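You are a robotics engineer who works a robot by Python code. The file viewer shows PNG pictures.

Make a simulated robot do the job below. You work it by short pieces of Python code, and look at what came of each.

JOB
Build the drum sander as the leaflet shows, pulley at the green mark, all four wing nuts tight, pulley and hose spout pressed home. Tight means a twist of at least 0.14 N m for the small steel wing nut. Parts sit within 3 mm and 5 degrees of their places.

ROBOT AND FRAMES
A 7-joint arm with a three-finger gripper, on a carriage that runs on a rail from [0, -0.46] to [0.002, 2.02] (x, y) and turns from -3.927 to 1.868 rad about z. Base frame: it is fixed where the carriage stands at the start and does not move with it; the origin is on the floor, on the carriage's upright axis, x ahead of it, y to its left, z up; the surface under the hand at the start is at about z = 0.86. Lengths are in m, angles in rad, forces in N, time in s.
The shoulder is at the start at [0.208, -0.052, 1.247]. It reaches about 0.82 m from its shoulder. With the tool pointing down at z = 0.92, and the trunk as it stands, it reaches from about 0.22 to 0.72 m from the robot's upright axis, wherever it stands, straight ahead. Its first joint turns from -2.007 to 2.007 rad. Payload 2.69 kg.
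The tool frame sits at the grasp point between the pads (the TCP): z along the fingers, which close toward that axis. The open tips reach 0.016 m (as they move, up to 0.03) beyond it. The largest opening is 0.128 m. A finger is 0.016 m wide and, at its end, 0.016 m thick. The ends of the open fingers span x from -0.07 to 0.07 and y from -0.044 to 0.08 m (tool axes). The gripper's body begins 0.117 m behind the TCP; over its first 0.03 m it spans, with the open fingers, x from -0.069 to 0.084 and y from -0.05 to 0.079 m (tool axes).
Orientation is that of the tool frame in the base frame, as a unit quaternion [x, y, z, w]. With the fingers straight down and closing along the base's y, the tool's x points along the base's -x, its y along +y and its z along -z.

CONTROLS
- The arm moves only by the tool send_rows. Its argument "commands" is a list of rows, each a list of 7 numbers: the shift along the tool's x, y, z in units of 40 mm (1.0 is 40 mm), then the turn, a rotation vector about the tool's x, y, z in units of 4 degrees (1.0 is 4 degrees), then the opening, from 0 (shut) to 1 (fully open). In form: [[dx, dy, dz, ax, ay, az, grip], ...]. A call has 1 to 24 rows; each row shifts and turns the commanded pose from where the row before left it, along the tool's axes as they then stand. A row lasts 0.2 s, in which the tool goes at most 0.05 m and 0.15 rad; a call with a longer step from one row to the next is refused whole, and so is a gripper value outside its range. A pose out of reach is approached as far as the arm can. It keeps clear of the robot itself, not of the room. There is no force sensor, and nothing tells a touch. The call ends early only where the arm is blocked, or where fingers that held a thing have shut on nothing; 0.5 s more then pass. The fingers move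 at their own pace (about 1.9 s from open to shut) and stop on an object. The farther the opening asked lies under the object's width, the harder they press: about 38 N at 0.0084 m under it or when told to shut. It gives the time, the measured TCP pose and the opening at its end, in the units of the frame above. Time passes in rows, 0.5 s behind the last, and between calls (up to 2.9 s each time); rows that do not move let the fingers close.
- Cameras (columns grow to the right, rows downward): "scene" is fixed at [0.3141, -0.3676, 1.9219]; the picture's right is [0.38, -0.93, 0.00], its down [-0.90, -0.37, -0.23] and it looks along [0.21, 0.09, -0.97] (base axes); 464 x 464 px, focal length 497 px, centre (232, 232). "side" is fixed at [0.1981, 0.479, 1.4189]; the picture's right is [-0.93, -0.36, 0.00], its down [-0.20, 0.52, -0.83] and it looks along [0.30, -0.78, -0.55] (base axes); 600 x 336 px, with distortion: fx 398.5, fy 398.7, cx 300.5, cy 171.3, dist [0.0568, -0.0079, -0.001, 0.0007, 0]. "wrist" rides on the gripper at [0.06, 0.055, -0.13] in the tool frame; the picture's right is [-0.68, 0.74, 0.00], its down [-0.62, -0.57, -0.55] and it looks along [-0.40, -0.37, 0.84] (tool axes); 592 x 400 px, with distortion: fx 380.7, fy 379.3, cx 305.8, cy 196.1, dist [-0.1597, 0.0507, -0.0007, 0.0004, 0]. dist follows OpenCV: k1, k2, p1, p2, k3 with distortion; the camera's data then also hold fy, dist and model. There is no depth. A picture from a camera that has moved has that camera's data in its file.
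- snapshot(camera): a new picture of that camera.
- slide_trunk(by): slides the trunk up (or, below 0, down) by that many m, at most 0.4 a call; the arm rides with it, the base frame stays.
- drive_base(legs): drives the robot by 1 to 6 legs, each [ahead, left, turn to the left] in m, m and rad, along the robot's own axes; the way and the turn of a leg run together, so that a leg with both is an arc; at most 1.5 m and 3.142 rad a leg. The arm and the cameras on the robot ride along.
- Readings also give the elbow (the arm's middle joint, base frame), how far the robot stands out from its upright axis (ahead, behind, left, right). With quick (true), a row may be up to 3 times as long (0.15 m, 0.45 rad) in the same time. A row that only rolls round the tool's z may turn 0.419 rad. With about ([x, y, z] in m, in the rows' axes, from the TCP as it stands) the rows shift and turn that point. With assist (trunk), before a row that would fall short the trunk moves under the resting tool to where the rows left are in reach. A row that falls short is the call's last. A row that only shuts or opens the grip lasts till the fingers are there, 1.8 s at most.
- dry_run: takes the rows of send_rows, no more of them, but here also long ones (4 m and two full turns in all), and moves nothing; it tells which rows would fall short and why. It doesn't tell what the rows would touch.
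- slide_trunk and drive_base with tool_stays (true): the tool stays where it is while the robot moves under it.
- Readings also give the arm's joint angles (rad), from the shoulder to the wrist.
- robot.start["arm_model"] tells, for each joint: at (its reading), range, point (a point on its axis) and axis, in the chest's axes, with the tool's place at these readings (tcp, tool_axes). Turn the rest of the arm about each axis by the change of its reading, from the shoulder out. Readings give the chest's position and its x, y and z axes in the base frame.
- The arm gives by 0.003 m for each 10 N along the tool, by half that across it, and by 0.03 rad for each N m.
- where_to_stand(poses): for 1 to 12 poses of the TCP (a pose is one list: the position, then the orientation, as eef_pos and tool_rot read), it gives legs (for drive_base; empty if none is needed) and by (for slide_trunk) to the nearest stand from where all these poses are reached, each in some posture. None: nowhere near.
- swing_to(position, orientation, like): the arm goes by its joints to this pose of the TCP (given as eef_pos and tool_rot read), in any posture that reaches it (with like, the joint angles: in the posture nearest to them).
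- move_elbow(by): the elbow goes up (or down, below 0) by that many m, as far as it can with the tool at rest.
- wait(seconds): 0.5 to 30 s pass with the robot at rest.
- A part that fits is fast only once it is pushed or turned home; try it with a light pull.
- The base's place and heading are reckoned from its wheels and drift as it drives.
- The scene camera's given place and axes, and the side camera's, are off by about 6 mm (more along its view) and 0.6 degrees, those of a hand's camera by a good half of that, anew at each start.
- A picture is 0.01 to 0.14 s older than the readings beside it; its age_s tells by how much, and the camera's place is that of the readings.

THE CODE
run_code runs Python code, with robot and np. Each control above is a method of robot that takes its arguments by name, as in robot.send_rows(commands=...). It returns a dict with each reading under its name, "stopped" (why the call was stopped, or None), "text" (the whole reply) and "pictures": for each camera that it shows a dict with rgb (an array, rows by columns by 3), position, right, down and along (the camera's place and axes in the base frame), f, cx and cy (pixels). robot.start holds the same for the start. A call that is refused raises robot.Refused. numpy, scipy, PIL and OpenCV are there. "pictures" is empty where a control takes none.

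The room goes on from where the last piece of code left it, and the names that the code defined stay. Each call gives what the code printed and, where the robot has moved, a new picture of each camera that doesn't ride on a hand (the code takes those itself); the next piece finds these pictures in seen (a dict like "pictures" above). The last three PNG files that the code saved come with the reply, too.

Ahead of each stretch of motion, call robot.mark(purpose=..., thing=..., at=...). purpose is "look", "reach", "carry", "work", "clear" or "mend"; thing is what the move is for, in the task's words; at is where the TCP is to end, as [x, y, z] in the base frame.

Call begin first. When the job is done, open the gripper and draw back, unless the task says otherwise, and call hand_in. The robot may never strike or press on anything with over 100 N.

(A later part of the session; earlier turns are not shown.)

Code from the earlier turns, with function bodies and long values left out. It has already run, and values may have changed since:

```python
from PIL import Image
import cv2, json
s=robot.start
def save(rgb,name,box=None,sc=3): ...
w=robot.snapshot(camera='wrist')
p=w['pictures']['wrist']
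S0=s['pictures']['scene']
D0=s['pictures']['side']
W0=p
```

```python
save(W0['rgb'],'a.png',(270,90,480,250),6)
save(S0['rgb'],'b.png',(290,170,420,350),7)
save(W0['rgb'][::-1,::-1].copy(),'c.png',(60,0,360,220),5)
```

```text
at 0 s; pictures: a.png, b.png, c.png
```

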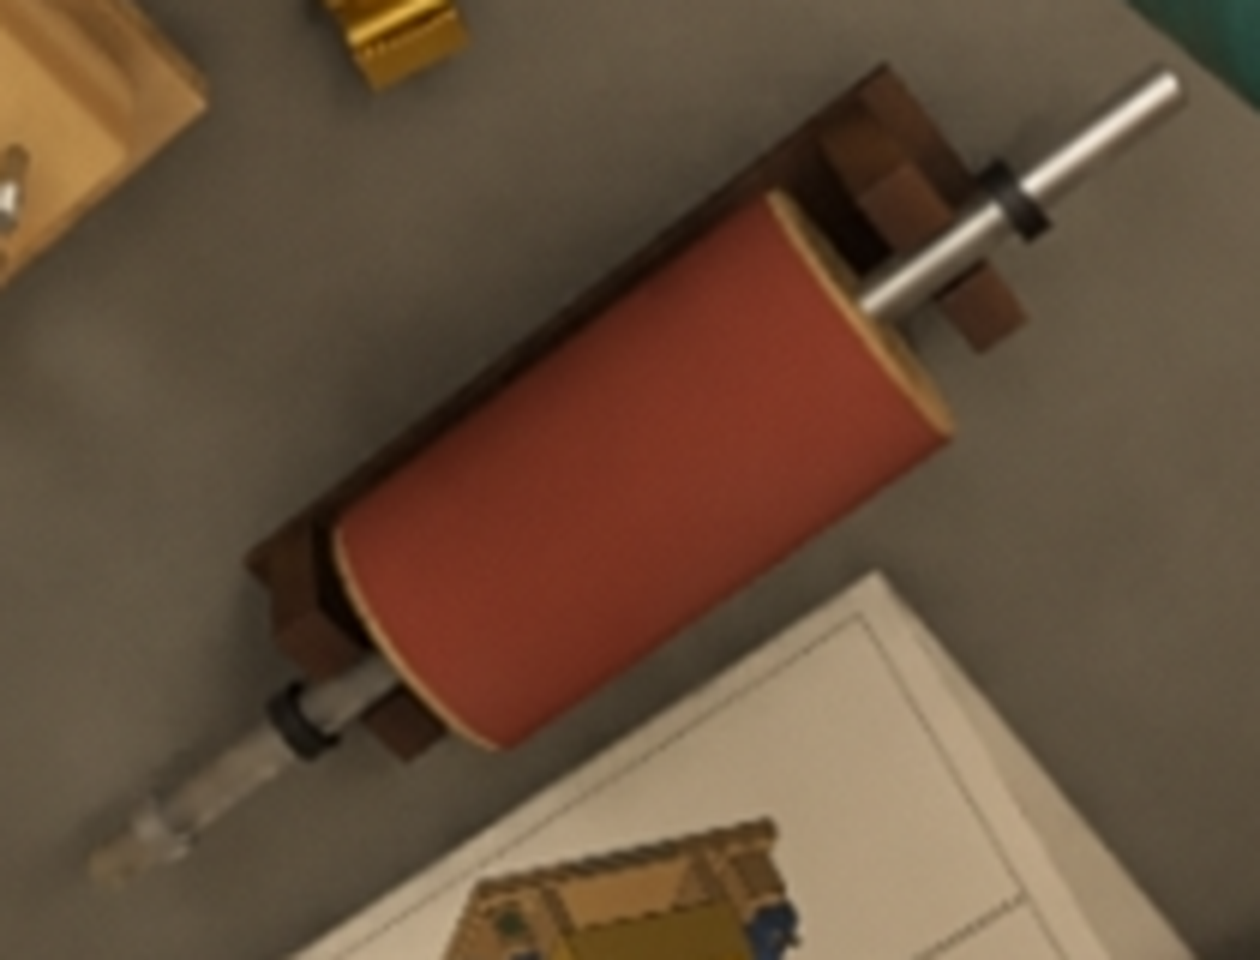

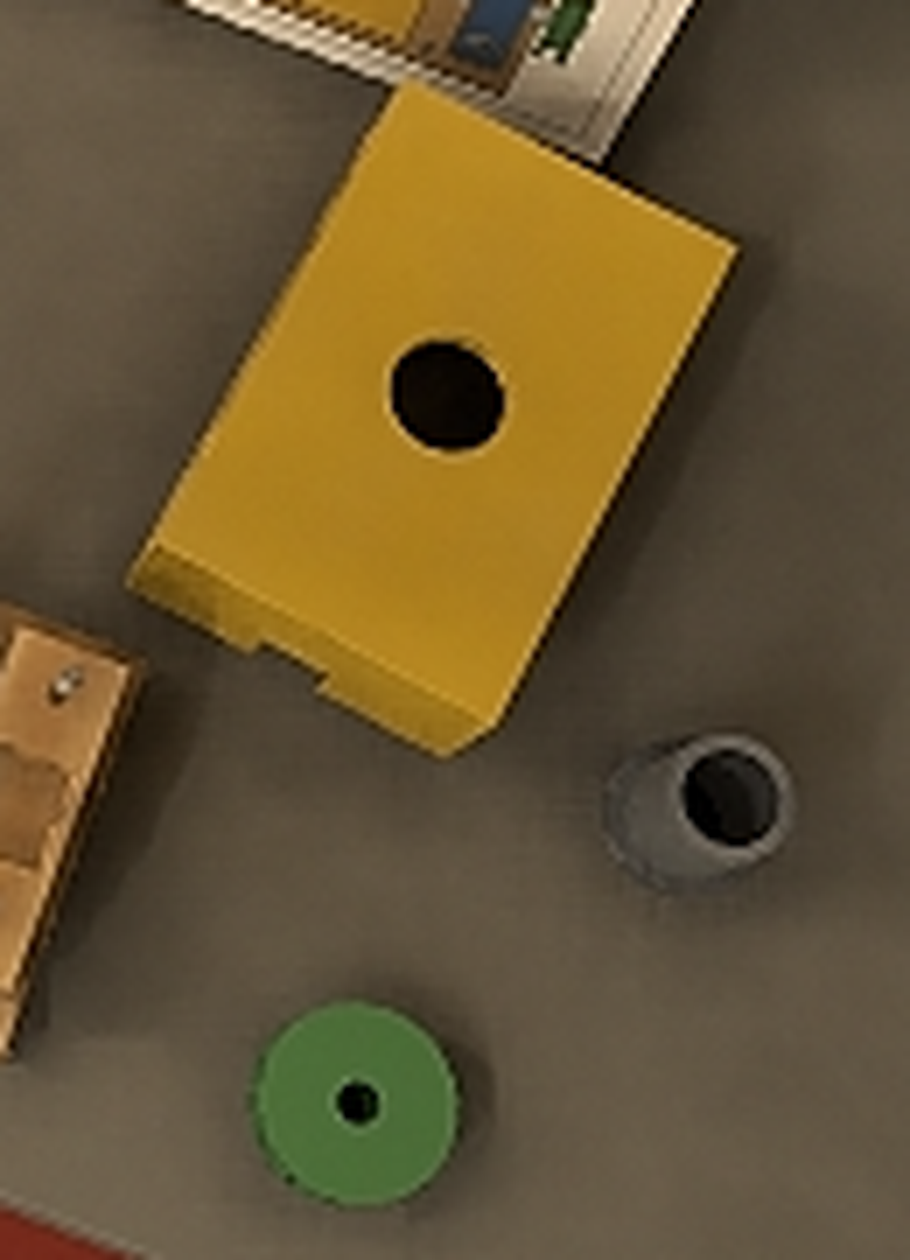

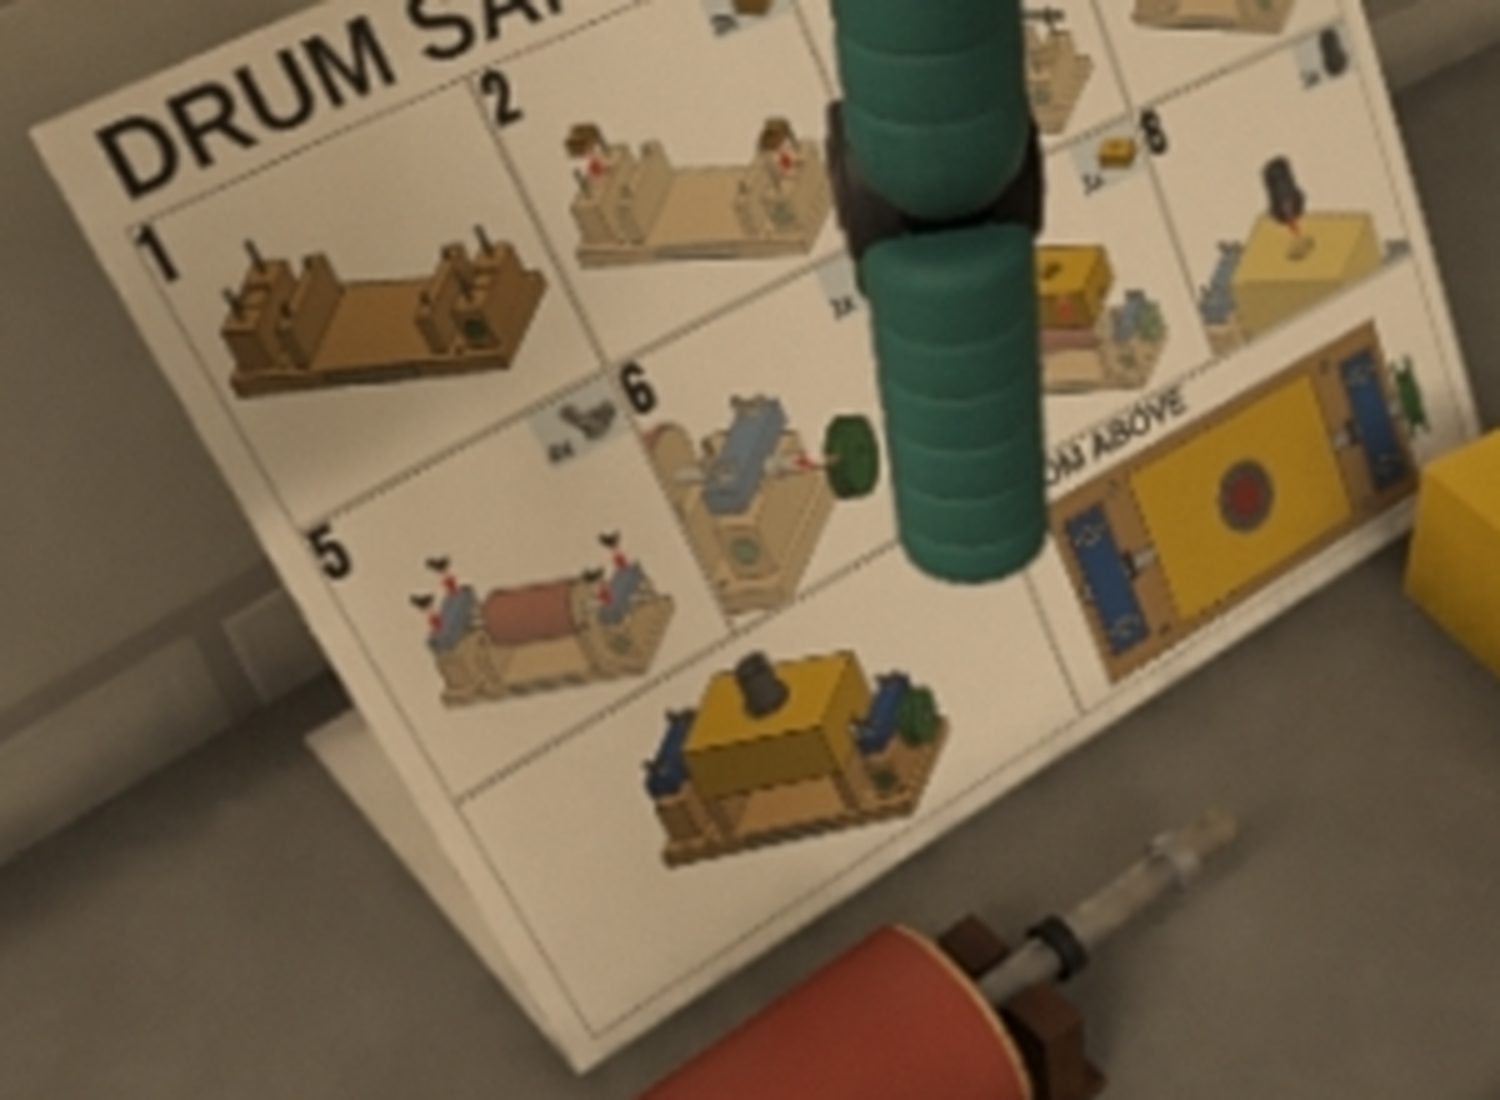

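```python
from scipy.spatial.transform import Rotation as Rot
from scipy.optimize import least_squares
from PIL import ImageDraw
np.set_printoptions(precision=4,suppress=True,linewidth=160)
def camR(c):
    R=np.array([c['right'],c['down'],c['along']],float).T
    U,_,V=np.linalg.svd(R); return U@V
def K(c): return np.array([[c['f'],0,c['cx']],[0,c.get('fy',c['f']),c['cy']],[0,0,1.]])
def dist(c): return np.array(c.get('dist',np.zeros(5)),float)
def proj(c,P):
    P=np.atleast_2d(np.array(P,float)); X=(P-np.array(c['position']))@camR(c)
    x=X[:,0]/X[:,2];y=X[:,1]/X[:,2];k1,k2,p1,p2,k3=dist(c);r2=x*x+y*y
    g=1+k1*r2+k2*r2*r2+k3*r2**3
    xd=x*g+2*p1*x*y+p2*(r2+2*x*x);yd=y*g+p1*(r2+2*y*y)+2*p2*x*y
    return np.stack([c['f']*xd+c['cx'],c.get('fy',c['f'])*yd+c['cy']],1)
def ray(c,uv):
    n=cv2.undistortPointsIter(np.array(uv,float).reshape(-1,1,2),K(c),dist(c),None,None,(cv2.TERM_CRITERIA_COUNT|cv2.TERM_CRITERIA_EPS,50,1e-10)).reshape(-1,2)
    d=np.c_[n,np.ones(len(n))]@camR(c).T
    return d/np.linalg.norm(d,axis=1,keepdims=True)
def onz(c,uv,z):
    d=ray(c,uv);o=np.array(c['position']);P=o+d*((z-o[2])/d[:,2:3]);return P[0] if len(P)==1 else P
def tri(obs):
    A=np.zeros((3,3));b=np.zeros(3)
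    for c,uv in obs:
        d=ray(c,uv)[0];M=np.eye(3)-np.outer(d,d);A+=M;b+=M@np.array(c['position'])
    P=np.linalg.solve(A,b)
    r=least_squares(lambda P:np.concatenate([proj(c,P)[0]-uv for c,uv in obs]),P)
    return r.x,r.fun
def Z(x0,y0,sc): return lambda X,Y: np.array([x0+X/sc,y0+Y/sc])
sa=Z(140,190,7);db=Z(220,90,8);dc=Z(140,180,7);wa=Z(170,0,6);wb=Z(60,150,6);scx=Z(0,110,7);wd=Z(270,90,6);sb=Z(290,170,7)
OBS={
'sLF':{'S':sa(298,215),'D':db(380,585),'W0':wa(601,760)},
'sLN':{'S':sa(203,432),'D':db(613,630),'W0':wa(340,508)},
'sRF':{'S':sa(1122,537),'D':db(691,207),'W0':wb(526,532)},
'sRN':{'S':sa(1036,762),'D':db(887,240),'W0':wb(289,355)},
'pLF':{'S':sa(461,294),'D':db(454,567),'W0':wa(445,865)},
'pLN':{'S':sa(371,510),'D':db(675,610),'W0':wa(197,638)},
'pRF':{'S':sa(950,487),'W0':wb(676,361)},
'pRN':{'S':sa(867,708),'D':db(839,371),'W0':wb(445,180)},
'bLN':{'S':sa(120,543),'D':db(688,950),'W0':wa(385,210)},
'bLF':{'S':sa(290,165),'D':db(258,848),'W0':wa(808,647)},
'bRN':{'S':sa(1052,920),'D':db(986,435)},
'scLN':{'S':sa(292,568),'D':db(708,825),'W0':wa(255,430)},
'scRN':{'S':sa(899,812),'D':db(907,498)},
'kL_LF':{'S':sa(250,286),'D':db(432,723),'W0':wa(592,594)},
'kL_LN':{'S':sa(203,378),'D':db(538,746),'W0':wa(482,484)},
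'kL_RN':{'S':sa(280,408),'D':db(566,702),'W0':wa(398,565)},
'kL_RF':{'S':sa(322,313),'D':db(461,683),'W0':wa(510,670)},
'kR_LF':{'S':sa(1046,602),'D':db(737,319),'W0':wb(535,373)},
'kR_LN':{'S':sa(1008,697),'W0':wb(435,301)},
'kR_RN':{'S':sa(1088,727),'D':db(838,311),'W0':wb(386,352)},
'kR_RF':{'S':sa(1122,626),'D':db(755,297),'W0':wb(488,425)},
'tL_LN':{'S':sa(143,483),'D':db(655,783),'W0':wa(372,342)},
'tL_LF':{'D':db(308,714),'W0':wa(726,692)},
'tL_RN':{'S':sa(245,524),'D':db(688,720),'W0':wa(257,456)},
'tR_RF':{'S':sa(1180,527),'W0':wb(585,517)},
'tR_RN':{'S':sa(1063,848),'D':db(943,320),'W0':wb(260,275)},
'wL_LN':{'S':sa(325,572),'D':db(738,672),'W0':wa(153,530)},
'wL_RF':{'S':sa(511,246),'D':db(400,576),'W0':wa(503,927)},
'wR_RF':{'S':sa(994,438),'D':db(588,345),'W0':wb(739,405)},
'h1':{'S':sb(158,541),'D':db(560,262),'W0':wb(718,592)},
'h2':{'S':sb(497,722),'D':db(698,150),'W0':wb(452,750)},
'h3':{'S':sb(741,246),'D':db(326,62),'W0':wb(860,1066)},
'h4':{'S':sb(406,74),'D':db(163,176),'W0':wb(1124,935)},
'hc':{'S':sb(448,393),'D':db(433,159),'W0':wb(792,850)},
'h1b':{'S':sb(128,582),'W0':wb(777,452)},
'h4b':{'D':db(177,316),'W0':wb(1146,792)},
'spt':{'S':sb(733,796),'D':db(744,89),'W0':wb(360,854)},
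'pul':{'S':sb(357,1102),'D':db(985,291),'W0':wb(176,436)},
'n1':{'S':scx(1007,636),'D':dc(659,313),'W0':wa(1110,358)},
'n2':{'S':scx(853,803),'D':dc(833,410),'W0':wa(980,43)},
'n3':{'S':scx(992,911),'D':dc(960,308),'W0':wa(731,168)},
'n4':{'S':scx(619,872),'D':dc(901,598)},
'c1R':{'S':scx(681,524),'D':dc(486,527)},
'c2L':{'S':scx(489,610),'D':dc(565,694)},
'colL':{'S':scx(1055,198),'D':dc(205,180),'W0':wd(1015,202)},
'b1a':{'S':scx(1155,585),'D':dc(627,197),'W0':wa(1069,578)},
'b1b':{'S':scx(1211,627),'D':dc(677,153),'W0':wa(977,630)},
'b1c':{'S':scx(1149,699),'D':dc(751,187),'W0':wa(912,517)},
'b1d':{'S':scx(1092,657),'D':dc(702,227),'W0':wa(1008,467)},
}
CAM={'S':S0,'D':D0,'W0':W0}
for k,o in OBS.items():
    P,r=tri([(CAM[c],uv) for c,uv in o.items()]);print(k,P,r.round(1))
```

```text
sLF [ 0.5209 -0.1876  0.9558] [ 5.3 -5.3  3.4 -2.8  0.5 -4.4]
sLN [ 0.4527 -0.188   0.9551] [ 5.5 -5.4  3.5 -2.1  0.4 -3.9]
sRF [ 0.5179 -0.4352  0.9611] [ 2.9 -4.6  3.9 -3.4  0.2 -3.9]
sRN [ 0.4502 -0.4355  0.9596] [ 3.1 -4.5  4.  -3.1  0.2 -3.6]
pLF [ 0.5204 -0.2362  0.9338] [ 4.6 -4.9  3.4 -2.8  0.6 -4.3]
pLN [ 0.4521 -0.2369  0.9326] [ 4.8 -5.1  3.7 -2.2  0.4 -3.8]
pRF [ 0.5155 -0.3838  0.9457] [ 1.8 -4.7 -2.4 -2.5]
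pRN [ 0.4514 -0.388   0.9338] [ 3.6 -5.   3.6 -2.6 -0.1 -3.8]
bLN [ 0.4221 -0.1627  0.8713] [ 5.2 -4.8  3.1 -1.3  0.4 -3.5]
bLF [ 0.5525 -0.1627  0.8731] [ 4.9 -5.4  2.9 -2.   0.3 -4.4]
bRN [ 0.4163 -0.4591  0.8694] [ 0.7 -3.2  4.3  0.7]
scLN [ 0.4339 -0.2154  0.8763] [ 5.2 -4.6  3.6 -2.1  0.8 -3.9]
scRN [ 0.4289 -0.405   0.8718] [ 0.6 -3.3  4.2  0.8]
kL_LF [ 0.5025 -0.1761  0.9201] [ 5.  -5.1  3.  -2.   0.3 -4. ]
kL_LN [ 0.4713 -0.1755  0.9208] [ 5.4 -4.8  2.8 -2.1  0.4 -4.1]
kL_RN [ 0.4714 -0.1998  0.9205] [ 5.3 -4.7  3.4 -2.4  0.7 -4.1]
kL_RF [ 0.5026 -0.1996  0.9199] [ 5.2 -4.8  3.5 -2.6  0.8 -4.2]
kR_LF [ 0.4988 -0.4241  0.9266] [ 2.9 -4.4  3.4 -2.7  0.  -3.7]
kR_LN [ 0.4671 -0.4217  0.9352] [ 2.1 -4.4 -2.3 -2.6]
kR_RN [ 0.4696 -0.4484  0.9246] [ 3.  -4.2  3.9 -3.2  0.5 -3.8]
kR_RF [ 0.4999 -0.4471  0.9254] [ 2.9 -4.   3.5 -3.3  0.4 -3.9]
tL_LN [ 0.4369 -0.1715  0.9188] [ 5.6 -5.1  2.4 -1.7 -0.  -4. ]
tL_LF [ 0.5452 -0.1787  0.9049] [1.9 0.2 1.  0.5]
tL_RN [ 0.4366 -0.2041  0.9196] [ 5.5 -5.   3.5 -2.2  0.6 -4. ]
tR_RF [ 0.5304 -0.4491  0.9359] [ 1.5 -4.2 -2.4 -2.3]
tR_RN [ 0.4348 -0.4539  0.9239] [ 3.1 -4.3  3.8 -2.9  0.3 -3.6]
wL_LN [ 0.4316 -0.2309  0.9203] [ 5.1 -4.8  3.4 -2.3  0.5 -3.9]
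wL_RF [ 0.5414 -0.2427  0.9227] [ 4.5 -4.8  3.1 -3.   0.5 -4.4]
wR_RF [ 0.5394 -0.3934  0.9257] [ 3.2 -4.8  3.6 -3.2  0.2 -4.2]
h1 [ 0.572  -0.4467  0.926 ] [ 2.6 -4.4  3.1 -3.3  0.  -4.2]
h2 [ 0.5573 -0.5553  0.9244] [ 2.  -3.7  4.  -3.4  0.6 -3.6]
h3 [ 0.7198 -0.5752  0.926 ] [ 1.4 -3.7  3.6 -3.1  0.2 -3.7]
h4 [ 0.7341 -0.4661  0.9243] [ 1.9 -3.6  3.7 -3.7  0.8 -4.2]
hc [ 0.645  -0.5098  0.9265] [ 2.  -4.1  3.9 -3.5  0.4 -4.1]
h1b [ 0.5684 -0.4441  0.8758] [ 1.4 -4.4 -2.6 -2.4]
h4b [ 0.7672 -0.5088  0.8267] [1.3 0.3 0.8 0.4]
spt [ 0.5641 -0.6265  0.9169] [ 1.7 -3.7  3.8 -2.8  0.1 -3.3]
pul [ 0.4465 -0.5624  0.8804] [ 2.6 -4.2  4.  -2.6  0.1 -3.5]
n1 [ 0.5515 -0.0716  0.8598] [ 5.4 -5.5  2.6 -1.2  0.3 -4.2]
n2 [ 0.483  -0.0501  0.8604] [ 5.7 -5.4  2.8 -0.7  0.3 -3.7]
n3 [ 0.4666 -0.1052  0.8603] [ 5.6 -4.9  2.9 -1.2  0.5 -3.8]
n4 [0.4289 0.0162 0.866 ] [ 0.6 -4.8  3.9  0.9]
c1R [0.5362 0.0434 0.8789] [ 0.2 -4.7  3.7  1.1]
c2L [0.4879 0.0862 0.8803] [ 0.4 -4.8  3.6  1. ]
colL [ 0.6801 -0.0372  0.9022] [ 5.2 -5.8  2.4 -2.   0.3 -4.9]
b1a [ 0.5818 -0.1094  0.8682] [ 4.8 -5.3  2.9 -1.5  0.4 -4.1]
b1b [ 0.5758 -0.1322  0.8714] [ 4.9 -5.6  3.  -1.8  0.3 -4.4]
b1c [ 0.5463 -0.1252  0.8715] [ 5.5 -5.2  2.8 -1.9  0.6 -4.5]
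b1d [ 0.5524 -0.1026  0.8703] [ 5.5 -5.2  2.6 -1.7  0.5 -4.4]
at 0 s; pictures: none, as the robot has not moved
```

```python
def pose_of(r): return np.array(r['eef_pos'],float),Rot.from_quat(r['tool_rot']).as_matrix()
p0,R0=pose_of(s)
HE_R=R0.T@camR(W0);HE_t=R0.T@(W0['position']-p0);print(HE_R,HE_t)
def adj(c,d):
    R=camR(c);o=dict(c);R2=R@Rot.from_rotvec(d[3:6]).as_matrix()
    o['position']=np.array(c['position'])+R@d[:3];o['right'],o['down'],o['along']=R2.T;return o
for k in ['h4b','tL_LF']: OBS.pop(k,None)
LEVEL=[['sLF','sLN','sRF','sRN'],['pLF','pLN','pRF','pRN'],['bLN','bLF','bRN','scLN','scRN'],['kL_LF','kL_LN','kL_RN','kL_RF','kR_LF','kR_LN','kR_RN','kR_RF','tL_LN','tL_RN','tR_RF','tR_RN'],['h1','h2','h3','h4','hc'],['n1','n2','n3','n4'],['wL_LN','wL_RF','wR_RF']]
names=list(OBS);P0=np.array([tri([(CAM[c],uv) for c,uv in OBS[k].items()])[0] for k in names])
def res(x):
    C={'S':adj(S0,x[:6]),'D':adj(D0,x[6:12]),'W0':adj(W0,x[12:18])};P=x[18:].reshape(-1,3);r=[]
    for cn,c in C.items():
        idx=[i for i,k in enumerate(names) if cn in OBS[k]]
        r.append(((proj(c,P[idx])-np.array([OBS[names[i]][cn] for i in idx]))/0.4).ravel())
    sg=np.array([.004,.004,.008,.007,.007,.007])
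    r+= [x[:6]/sg,x[6:12]/sg,x[12:18]/(sg*.55)]
    for L in LEVEL:
        z=np.array([P[names.index(k),2] for k in L]);r.append((z-z.mean())/0.0003)
    r.append([(P[names.index('h1b'),2]-0.86)/0.003])
    return np.concatenate(r)
r=least_squares(res,np.r_[np.zeros(18),P0.ravel()],loss='soft_l1')
x=r.x;print(x[:18].reshape(3,6),np.sqrt((r.fun**2).mean()))
PT=dict(zip(names,x[18:].reshape(-1,3)))
for k in names: print(k,PT[k])
Sc,Dc,Wc=adj(S0,x[:6]),adj(D0,x[6:12]),adj(W0,x[12:18]);CAL=x[:18].copy()
print('table corner',onz(Dc,[382,98],.86),onz(Dc,[231,78],.86),onz(Dc,[270,336],.86),onz(Sc,[0,224],.86),onz(Sc,[464,413],.86), onz(Wc,[10,303],.86),onz(Wc,[160,400],.86))
print('b2',onz(Sc,[scx(291,775),scx(343,717),scx(418,775),scx(364,835)],.873))
print('caps',onz(Dc,[dc(260,748),dc(363,778),dc(563,511),dc(469,481),dc(484,722),dc(587,753),dc(777,492),dc(686,463)],.877))
```

```text
[[-0.6779 -0.6133 -0.4054]
 [ 0.7352 -0.5672 -0.3711]
 [-0.0023 -0.5496  0.8354]] [ 0.0593  0.0544 -0.1278]
[[ 0.0048 -0.0003 -0.002   0.0115  0.0081  0.0059]
 [ 0.001  -0.0034 -0.0011  0.0058  0.005   0.0059]
 [ 0.0008 -0.0022  0.0018 -0.0004  0.0006 -0.0029]] 0.5009573094258649
sLF [ 0.5233 -0.1893  0.9579]
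sLN [ 0.4551 -0.189   0.958 ]
sRF [ 0.5229 -0.4414  0.958 ]
sRN [ 0.4543 -0.4403  0.9579]
pLF [ 0.5237 -0.2389  0.9339]
pLN [ 0.455  -0.2387  0.9339]
pRF [ 0.5233 -0.3915  0.9338]
pRN [ 0.4551 -0.3914  0.9338]
bLN [ 0.4248 -0.1636  0.8775]
bLF [ 0.5548 -0.1647  0.8775]
bRN [ 0.4237 -0.4666  0.8775]
scLN [ 0.4372 -0.2176  0.8776]
scRN [ 0.4366 -0.4135  0.8776]
kL_LF [ 0.5049 -0.1776  0.9233]
kL_LN [ 0.4739 -0.177   0.9234]
kL_RN [ 0.474  -0.2013  0.9234]
kL_RF [ 0.5051 -0.2011  0.9233]
kR_LF [ 0.5036 -0.4299  0.9234]
kR_LN [ 0.4738 -0.4298  0.9234]
kR_RN [ 0.4739 -0.4533  0.9233]
kR_RF [ 0.5046 -0.4527  0.9233]
tL_LN [ 0.4395 -0.1724  0.9233]
tL_RN [ 0.4392 -0.2052  0.9233]
tR_RF [ 0.539  -0.4586  0.9234]
tR_RN [ 0.4388 -0.4581  0.9233]
wL_LN [ 0.4345 -0.2322  0.9232]
wL_RF [ 0.5449 -0.2455  0.9232]
wR_RF [ 0.5444 -0.3989  0.9232]
h1 [ 0.5783 -0.4543  0.9216]
h2 [ 0.5633 -0.5634  0.9215]
h3 [ 0.7292 -0.5865  0.9215]
h4 [ 0.7427 -0.475   0.9214]
hc [ 0.6529 -0.5195  0.9216]
h1b [ 0.5789 -0.4543  0.8606]
spt [ 0.5706 -0.6359  0.9136]
pul [ 0.4513 -0.5685  0.8787]
n1 [ 0.5529 -0.0739  0.8667]
n2 [ 0.4848 -0.0523  0.8668]
n3 [ 0.4688 -0.1069  0.8667]
n4 [0.4373 0.0064 0.8667]
c1R [0.5456 0.0326 0.8802]
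c2L [0.497  0.0759 0.8805]
colL [ 0.6813 -0.0402  0.9068]
b1a [ 0.5838 -0.1118  0.8729]
b1b [ 0.5781 -0.1345  0.8755]
b1c [ 0.5484 -0.1274  0.8761]
b1d [ 0.5542 -0.1048  0.8755]
table corner [ 0.3902 -0.8632  0.86  ] [ 0.9881 -0.8562  0.86  ] [0.3776 0.1343 0.86  ] [0.3876 0.2002 0.86  ] [ 0.3839 -0.8592  0.86  ] [ 0.4347 -0.9491  0.86  ] [ 0.8961 -1.0217  0.86  ]
b2 [[0.427  0.1126 0.873 ]
 [0.4498 0.106  0.873 ]
 [0.4416 0.0759 0.873 ]
 [0.4181 0.0828 0.873 ]]
caps [[ 0.5604  0.1135  0.877 ]
 [ 0.5316  0.1128  0.877 ]
 [ 0.5316  0.0177  0.877 ]
 [ 0.5615  0.0164  0.877 ]
 [ 0.5132  0.0879  0.877 ]
 [ 0.4843  0.0877  0.877 ]
 [ 0.4805 -0.0086  0.877 ]
 [ 0.509  -0.01    0.877 ]]
at 0 s; pictures: none, as the robot has not moved
```

```python
print(onz(Wc,[[30,287],[215,394]],.86), onz(Dc,[[400,283],[360,277]],0))
AM=s['arm_model'];Q0=np.array(AM['at']);PTS=np.array(AM['point']);AX=np.array(AM['axis']);AX/=np.linalg.norm(AX,axis=1,keepdims=True);RNG=np.array(AM['range'])
def fk(q,full=False):
    R=np.eye(3);t=np.zeros(3);pts=[];axs=[]
    for i in range(7):
        pts.append(R@PTS[i]+t);axs.append(R@AX[i])
        Ri=Rot.from_rotvec(AX[i]*(q[i]-Q0[i])).as_matrix();ti=PTS[i]-Ri@PTS[i]
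        t=R@ti+t;R=R@Ri
    p=R@np.array(AM['tcp'])+t;Rt=R@np.array(AM['tool_axes']).T
    return (p,Rt,np.array(pts),np.array(axs)) if full else (p,Rt)
RD=np.diag([-1.,1,-1])
def Rz(deg): return Rot.from_euler('z',deg,degrees=True).as_matrix()
def down(yaw): return Rz(yaw)@RD   # yaw 0: single finger at +y ; yaw is ccw seen from above
def quat(R): return Rot.from_matrix(R).as_quat().tolist()
def ik(p,R,chest,q0):
    f=lambda q:(lambda a:np.r_[(a[0]+chest-p)*10,Rot.from_matrix(a[1].T@R).as_rotvec(),1e-3*(q-q0)])(fk(q))
    r=least_squares(f,np.clip(q0,RNG[:,0]+1e-3,RNG[:,1]-1e-3),bounds=(RNG[:,0],RNG[:,1]));return r.x,np.linalg.norm(r.fun[:6])
RP=np.array([[0,0,1.],[1,0,0],[0,1,0]]).T  # tool x up, y=+x, z=+y
T={'b2':([.434,.094,.895],down(0)),'cap':([.546,.065,.895],down(90)),'drum':([.68,-.14,.92],down(90)),'sLN':([.455,-.19,.99],down(0)),'sRN':([.455,-.44,1.06],down(0)),'hood':([.653,-.50,.93],down(0)),'spout':([.57,-.636,.91],down(0)),'pul':([.489,-.53,.935],RP)}
for cy in [-.2,-.3,-.38,-.46]:
  for cz in [1.27,1.18]:
    print(cy,cz)
    for k,(p,R) in T.items():
        q,e=ik(np.array(p),R,np.array([0,cy,cz]),Q0);print('  ',k,q.round(2),round(e,3))
print(robot.where_to_stand(poses=[list(p)+quat(R) for p,R in T.values()])['text'])
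print(robot.where_to_stand(poses=[list(p)+quat(R) for p,R in list(T.values())[:5]])['text'])
```

```text
[[ 0.4457 -0.8546  0.86  ]
 [ 0.9703 -0.8688  0.86  ]] [[ 0.2105 -0.8403  0.    ]
 [ 0.3873 -0.8109  0.    ]]
-0.2 1.27
   b2 [-0.16 -0.73  1.    1.91 -0.06  0.26  0.82] 0.0
   cap [-0.06 -0.6   1.12  1.52 -0.15  0.58 -1.06] 0.0
   drum [ 0.13 -0.3   1.21  1.14 -0.24  0.92 -1.64] 0.0
   sLN [ 0.11 -0.23  0.54  2.48 -0.03  0.13  0.08] 0.0
   sRN [ 0.58 -0.05  0.42  2.15 -0.17  0.66 -0.7 ] 0.0
   hood [ 0.49 -0.03  1.36  0.74 -0.34  1.23 -0.8 ] 0.0
   spout [ 0.71  0.    1.48  0.55 -0.37  1.31 -1.08] 0.0
   pul [ 1.06  0.    1.89  0.27  0.05  2.3  -0.16] 0.601
-0.2 1.18
   b2 [-0.28 -0.56  0.7   2.04 -0.12  0.46  0.73] 0.0
   cap [-0.08 -0.57  0.88  1.6  -0.2   0.78 -1.12] 0.0
   drum [ 0.13 -0.3   1.    1.19 -0.3   1.12 -1.7 ] 0.0
   sLN [ 0.08 -0.18  0.2   2.41 -0.16  0.61 -0.06] 0.0
   sRN [ 0.6  -0.07  0.22  1.99 -0.29  1.08 -0.81] 0.0
   hood [ 0.49 -0.03  1.16  0.78 -0.41  1.42 -0.87] 0.0
   spout [ 0.71 -0.    1.24  0.68 -0.41  1.44 -1.12] 0.0
   pul [ 1.05  0.    1.78  0.27 -0.18  2.71 -0.34] 0.476
-0.3 1.27
   b2 [-0.38 -0.59  1.1   1.59 -0.13  0.53  0.84] 0.0
   cap [-0.3  -0.46  1.25  1.18 -0.22  0.83 -1.03] 0.0
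   drum [-0.05 -0.27  1.27  0.98 -0.28  1.04 -1.53] 0.0
   sLN [-0.06 -0.34  0.57  2.4  -0.05  0.2   0.35] 0.0
   sRN [ 0.41 -0.11  0.32  2.34 -0.14  0.55 -0.44] 0.0
   hood [ 0.38 -0.07  1.17  1.17 -0.24  0.92 -0.55] 0.0
   spout [ 0.59 -0.02  1.18  1.28 -0.21  0.8  -0.79] 0.0
   pul [ 0.93  0.    1.99  0.27 -0.08  2.51 -0.34] 0.332
-0.3 1.18
   b2 [-0.42 -0.54  0.85  1.67 -0.19  0.72  0.77] 0.0
   cap [-0.3  -0.46  1.02  1.26 -0.27  1.01 -1.08] 0.0
   drum [-0.04 -0.27  1.07  1.03 -0.34  1.23 -1.59] 0.0
   sLN [-0.12 -0.25  0.25  2.34 -0.16  0.64  0.2 ] 0.0
   sRN [ 0.42 -0.13  0.09  2.17 -0.27  1.02 -0.57] 0.0
   hood [ 0.38 -0.08  0.97  1.2  -0.31  1.14 -0.62] 0.0
   spout [ 0.6  -0.02  0.96  1.33 -0.27  1.   -0.84] 0.0
   pul [ 0.99 -0.1   1.79  0.44 -0.33  2.86 -0.59] 0.181
-0.38 1.27
   b2 [-0.57 -0.45  1.23  1.22 -0.21  0.81  0.81] 0.0
   cap [-0.57 -0.22  1.45  0.69 -0.32  1.18 -1.1 ] 0.0
   drum [-0.24 -0.17  1.4   0.68 -0.35  1.25 -1.51] 0.0
   sLN [-0.16 -0.45  0.61  2.25 -0.08  0.32  0.52] 0.0
   sRN [ 0.24 -0.15  0.28  2.42 -0.13  0.51 -0.22] 0.0
   hood [ 0.29 -0.12  1.11  1.34 -0.21  0.81 -0.38] 0.0
   spout [ 0.5  -0.05  1.07  1.56 -0.15  0.59 -0.6 ] 0.0
   pul [ 0.81  0.    2.07  0.27 -0.14  2.64 -0.47] 0.14
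-0.38 1.18
   b2 [-0.57 -0.44  1.    1.3  -0.26  0.98  0.75] 0.0
   cap [-0.53 -0.27  1.22  0.81 -0.37  1.31 -1.13] 0.0
   drum [-0.23 -0.19  1.2   0.75 -0.4   1.42 -1.56] 0.0
   sLN [-0.23 -0.33  0.32  2.21 -0.18  0.71  0.38] 0.0
   sRN [ 0.25 -0.16  0.03  2.25 -0.27  1.   -0.36] 0.0
   hood [ 0.29 -0.12  0.9   1.36 -0.28  1.03 -0.44] 0.0
   spout [ 0.51 -0.06  0.84  1.6  -0.21  0.81 -0.66] 0.0
   pul [ 0.81 -0.03  1.75  0.71 -0.27  2.75 -0.67] 0.0
-0.46 1.27
   b2 [-0.88 -0.13  1.52  0.52 -0.36  1.3   0.64] 0.0
   cap [-0.82  0.    1.63  0.27 -0.36  1.3  -1.11] 0.143
   drum [-0.48  0.    1.58  0.27 -0.42  1.45 -1.51] 0.069
   sLN [-0.25 -0.51  0.69  2.04 -0.12  0.48  0.64] 0.0
   sRN [ 0.06 -0.19  0.27  2.44 -0.13  0.5  -0.  ] 0.0
   hood [ 0.19 -0.16  1.08  1.41 -0.2   0.76 -0.22] 0.0
   spout [ 0.41 -0.1   1.01  1.74 -0.11  0.45 -0.42] 0.0
   pul [ 0.68  0.01  2.02  0.57  0.    2.46 -0.51] 0.0
-0.46 1.18
   b2 [-0.82 -0.2   1.27  0.69 -0.4   1.4   0.63] 0.0
   cap [-0.82  0.    1.46  0.27 -0.46  1.55 -1.2 ] 0.112
   drum [-0.48  0.    1.41  0.27 -0.51  1.69 -1.61] 0.054
   sLN [-0.32 -0.41  0.44  2.   -0.21  0.82  0.52] 0.0
   sRN [ 0.07 -0.19  0.02  2.26 -0.27  1.   -0.14] 0.0
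   hood [ 0.19 -0.16  0.87  1.43 -0.26  0.98 -0.29] 0.0
   spout [ 0.41 -0.1   0.76  1.79 -0.18  0.69 -0.48] 0.0
   pul [ 0.63  0.08  1.58  1.23  0.09  2.24 -0.54] 0.0
legs: None
by: None
legs: [[-0.0001, -0.0758, 0.0]]
by: 0.0
at 0 s; pictures: scene, side
```

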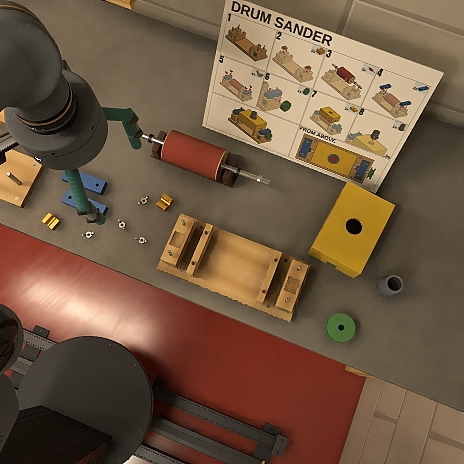

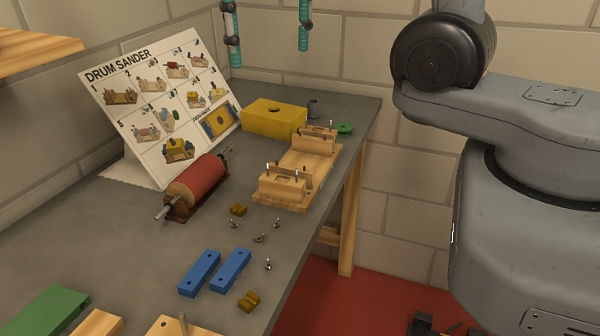

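```python
def view(c,name,box=None,sc=3,lines=[],pts=[],rgb=None,gain=1.0,grid=0):
    a=c['rgb'] if rgb is None else rgb
    if gain!=1: a=np.clip(255*(a/255.)**(1/gain),0,255).astype(np.uint8)
    im=Image.fromarray(a)
    if box is None: box=(0,0,im.width,im.height)
    box=tuple(int(round(b)) for b in box)
    im=im.crop(box);im=im.resize((int(im.width*sc),int(im.height*sc)),Image.BICUBIC);d=ImageDraw.Draw(im)
    f=lambda P:[tuple(u) for u in (proj(c,P)-box[:2])*sc]
    for L in lines: d.line(f(L),fill=(0,255,255),width=1)
    for P in pts:
        u,v=f(P)[0];d.line([(u-5,v),(u+5,v)],fill=(255,0,255));d.line([(u,v-5),(u,v+5)],fill=(255,0,255))
    if name: im.save(name);print(name,'Z(%d,%d,%g)'%(box[0],box[1],sc))
    return im
def around(c,P,w,h=None):
    u=proj(c,P)[0];h=h or w;return (int(u[0]-w),int(u[1]-h),int(u[0]-w)+2*w,int(u[1]-h)+2*h)
def circ(C,r,R=np.eye(3),n=40):
    t=np.linspace(0,2*np.pi,n);return np.array(C)+np.c_[r*np.cos(t),r*np.sin(t),0*t]@R.T
FD=np.array([[0,1,0],[.866025,-.5,0],[-.866025,-.5,0]])
def fingers(p,R,w,ext,zs=(0,0.004,0.008,0.03)):
    return [circ(p+R@(f*(w/2+.008)+[0,0,ext-z]),.008,R) for f in FD for z in zs]
L=fingers(p0,R0,.128,.016,(0,0.03))
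view(Wc,'a.png',None,2.5,L);view(Dc,'b.png',(200,0,340,90),8,L);view(Sc,'c.png',(40,90,180,240),7,L)
```

```text
a.png Z(0,0,2.5)
b.png Z(200,0,8)
c.png Z(40,90,7)
at 0 s; pictures: a.png, b.png, c.png
```

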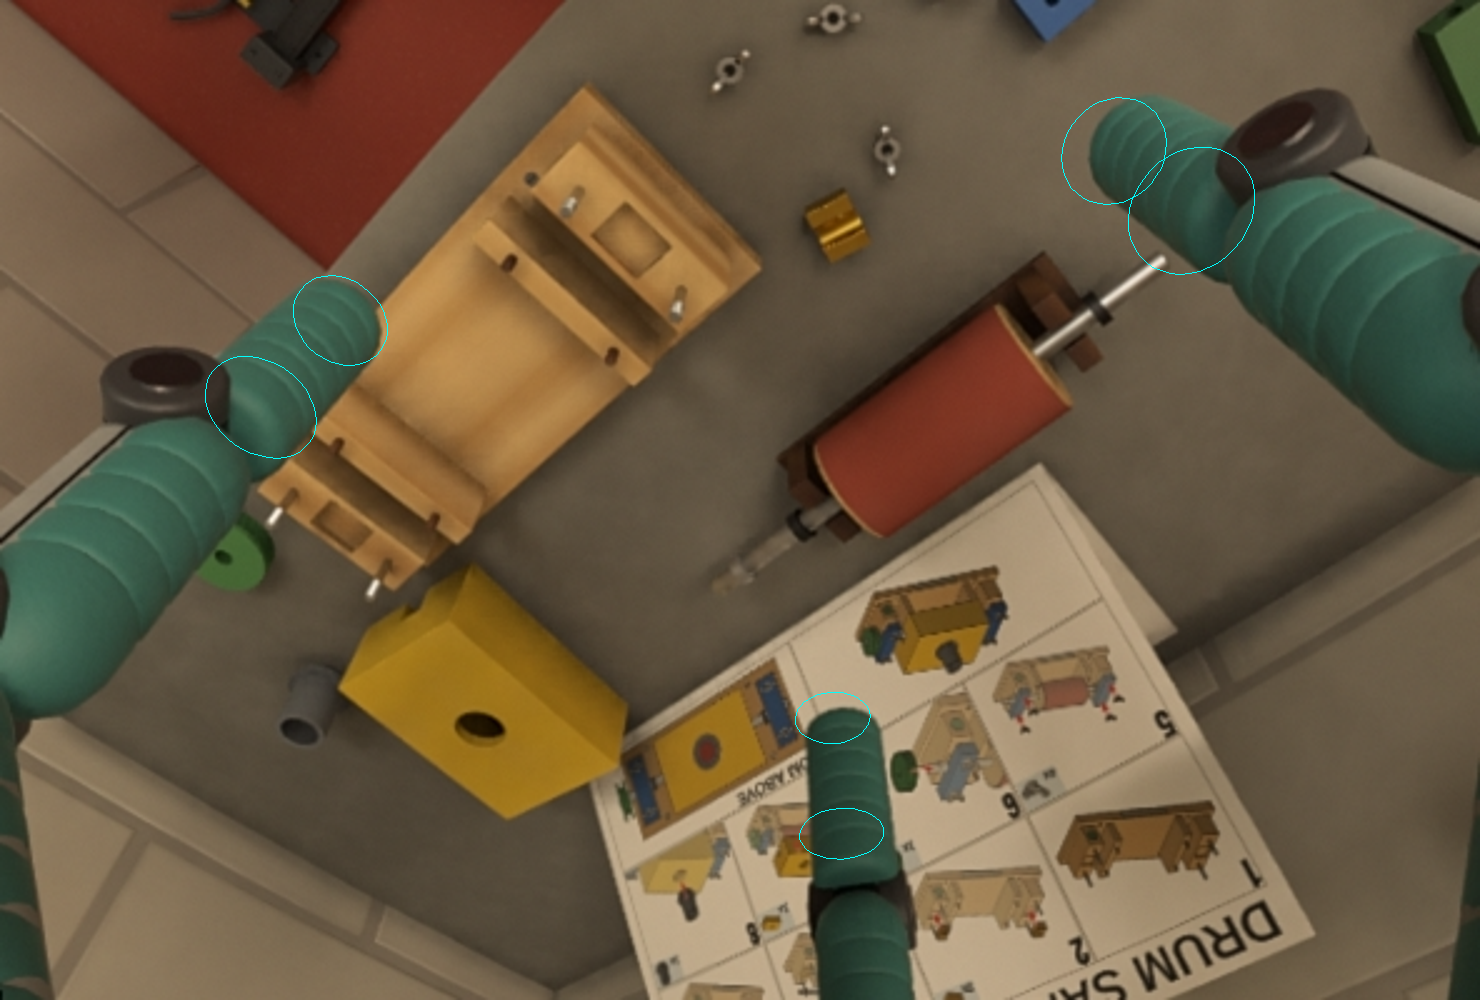

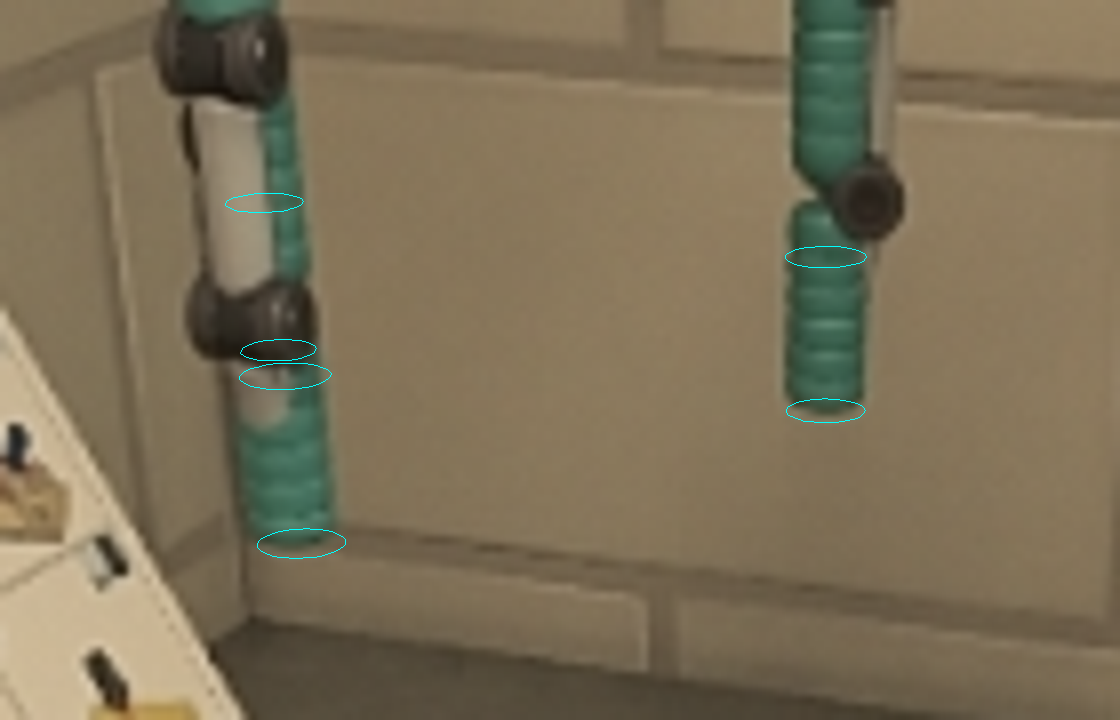

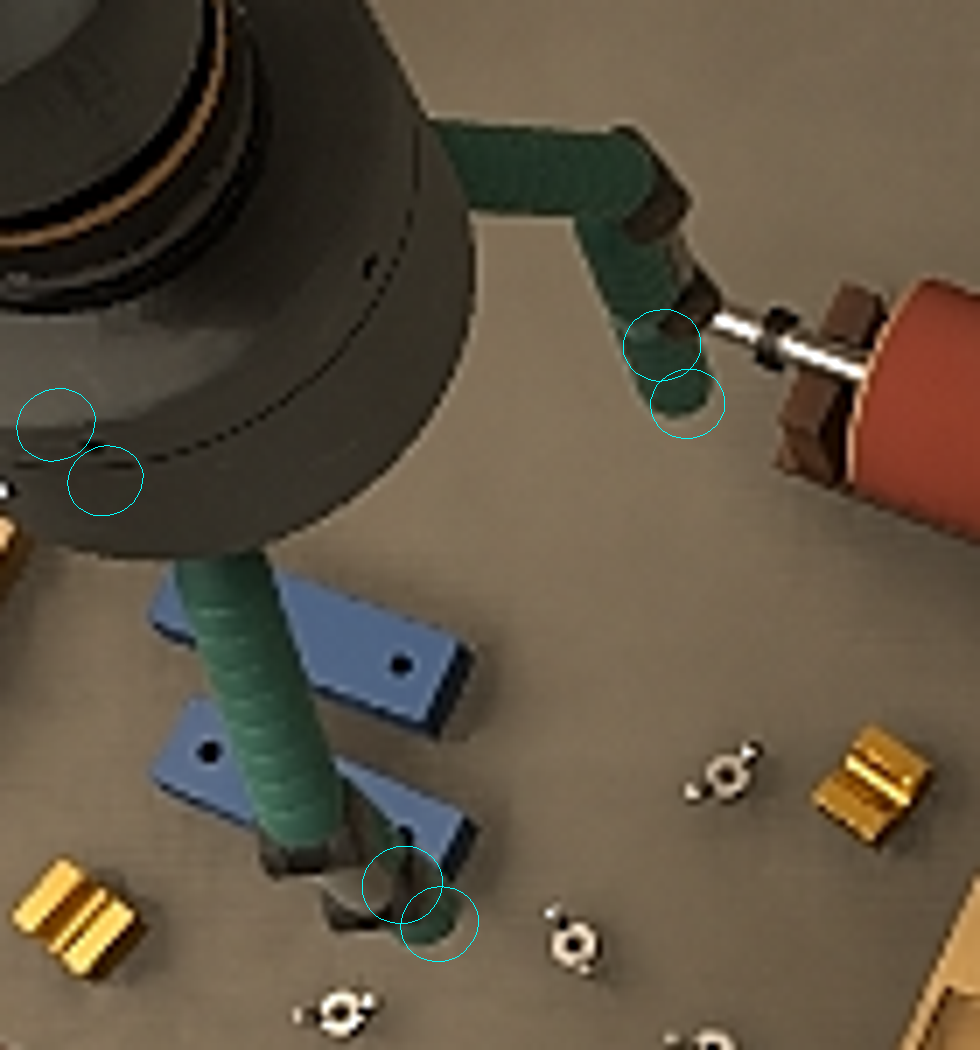

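```python
robot.mark(purpose='reach',thing='first brass bearing',at=[0.565,-0.124,0.95])
r=robot.drive_base(legs=[[0,-0.30,0]],tool_stays=True)
print(r['text']);LAST=r
```

```text
clock: 6.4
eef_pos: [0.483, -0.0983, 1.2426]
tool_rot: [0.0, 1.0, 0.0, -0.001]
gripper_width: 0.1279
joint angles: [-0.26, -0.279, 0.164, 1.649, -0.469, 1.585, 0.068]
elbow: [0.2805, -0.2157, 1.5428]
trunk travel left (down, up): [-0.884, 0.106]
robot x, y, heading: [-0.0017, -0.3023, 0.004]
stands out: [0.564, 0.219, 2.531, 0.37]
chest position: [0.0009, -0.3004, 1.2676]
chest axes: [[1.0, 0.0, 0.0], [0.0, 1.0, 0.0003], [0.0, -0.0003, 1.0]]
at 6 s; pictures: scene, side
```

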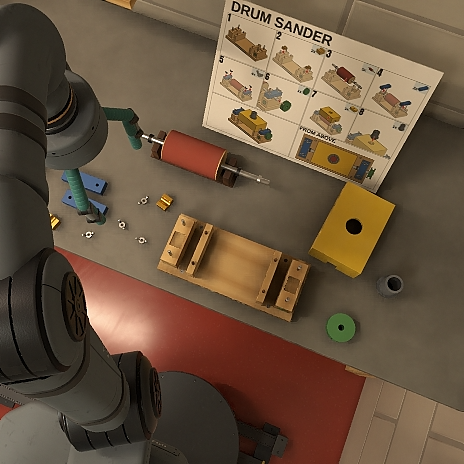

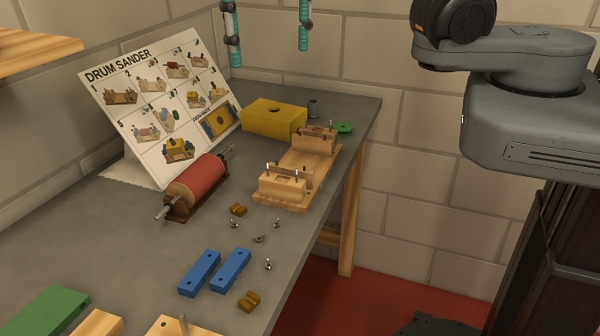

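```python
from scipy.spatial.transform import Slerp
from scipy.ndimage import gaussian_filter1d
PICS={}
def snap(name):
    w=robot.snapshot(camera='wrist')['pictures']['wrist'];w=dict(w)
    Rc=camR(w);w['R']=Rc@HE_R.T;w['p']=np.array(w['position'])-w['R']@HE_t;w['w']=LAST['gripper_width'];w['q']=np.array(LAST['joint angles']);w['pr']=np.array(LAST['eef_pos'])
    PICS[name]=w;return w
def rel(name): return adj(PICS[name],CAL[12:18])
snap('W1')
CMD=list(pose_of(LAST));GRIP=1.0
def yaw_of(R): return np.degrees(np.arctan2(-R[0,1],R[1,1]))
def rows_from(poses,start=None):
    p,R=start or CMD;rows=[]
    for p2,R2,g in poses:
        rows.append(list(R.T@(p2-p)/.04)+list(np.degrees(Rot.from_matrix(R.T@R2).as_rotvec())/4)+[float(np.clip(g,0,1))]);p,R=p2,R2
    return [[float(v) for v in r] for r in rows]
def status(r=None):
    r=r or LAST;p,R=pose_of(r)
    print('t',r['clock'],'p',p,'yaw %.2f'%yaw_of(R),'w',r['gripper_width'],'| meas-cmd mm',((p-CMD[0])*1e3).round(1),'mrad',(Rot.from_matrix(R@CMD[1].T).as_rotvec()*1e3).round(1),'| q',r['joint angles'],'chest z',r['chest position'][2],'stopped',r['stopped'])
def send(poses,quiet=False,**kw):
    global LAST,CMD,GRIP
    for i in range(0,len(poses),24):
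        ch=poses[i:i+24];LAST=robot.send_rows(commands=rows_from(ch),**kw);CMD=[np.array(ch[-1][0]),ch[-1][1]];GRIP=ch[-1][2]
        if LAST['stopped']: print(LAST['text']);break
    if not quiet: status()
    return LAST
def plan(wps,v=0.04,wv=0.135,blend=0.02,ease=True):
    # wps: list of (p,R,opening in m or None); corners are rounded
    P=[CMD[0]];Rs=[CMD[1]];G=[GRIP]
    for p,R,w in wps:
        P.append(np.array(p,float));Rs.append(Rs[-1] if R is None else R);G.append(G[-1] if w is None else w/.128)
    T=[0]
    for i in range(1,len(P)):
        T.append(T[-1]+max(np.linalg.norm(P[i]-P[i-1])/v,Rot.from_matrix(Rs[i-1].T@Rs[i]).magnitude()/wv,0.05))
    T=np.array(T);n=600;t=np.linspace(0,T[-1],n);P=np.array(P)
    X=np.c_[[np.interp(t,T,P[:,k]) for k in range(3)]].T;Qs=Slerp(T,Rot.from_matrix(Rs))(t).as_quat()
    for i in range(1,n):
        if Qs[i]@Qs[i-1]<0: Qs[i]*=-1
    A=np.c_[X,Qs]
    if len(wps)>1 and blend>0:
        sg=blend/v/T[-1]*n*0.5;E=np.r_[2*A[0]-A[:0:-1],A,2*A[-1]-A[-2::-1]];A=gaussian_filter1d(E,sg,axis=0,mode='nearest')[n-1:2*n-1]
    m=int(np.ceil(T[-1]+(1.7 if ease else 0)));sp=np.ones(m)
    if ease and m>=3: sp[0]=.45;sp[-1]=.22;sp[-2]=min(sp[-2],.63)
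    u=np.cumsum(sp)/sp.sum()*T[-1];out=[]
    for ui in u:
        a=np.array([np.interp(ui,t,A[:,k]) for k in range(7)]);out.append((a[:3],Rot.from_quat(a[3:]).as_matrix(),float(np.interp(ui,T,G))))
    out[-1]=(P[-1],Rs[-1],G[-1]);return out
def go(wps,**kw): return send(plan(wps,**kw))
def grip(w,n=1): return send([(CMD[0],CMD[1],w/.128)]*n)
go([([0.548,-0.118,1.04],down(-10),0.075)])
snap('W2');view(rel('W2'),'a.png',None,2.5,pts=list(PT.values()))
view(rel('W1'),'b.png',None,2.5,pts=list(PT.values()))
print(LAST['pictures'].keys())
```

```text
t 8.5 p [ 0.55   -0.1173  1.0398] yaw -9.98 w 0.0752 | meas-cmd mm [ 2.   0.7 -0.2] mrad [-4.3 -3.6  0.3] | q [-0.22, -0.199, 0.616, 1.859, -0.206, 0.773, 0.396] chest z 1.2676 stopped None
a.png Z(0,0,2.5)
b.png Z(0,0,2.5)
dict_keys([])
at 8 s; pictures: scene, side, a.png, b.png
```

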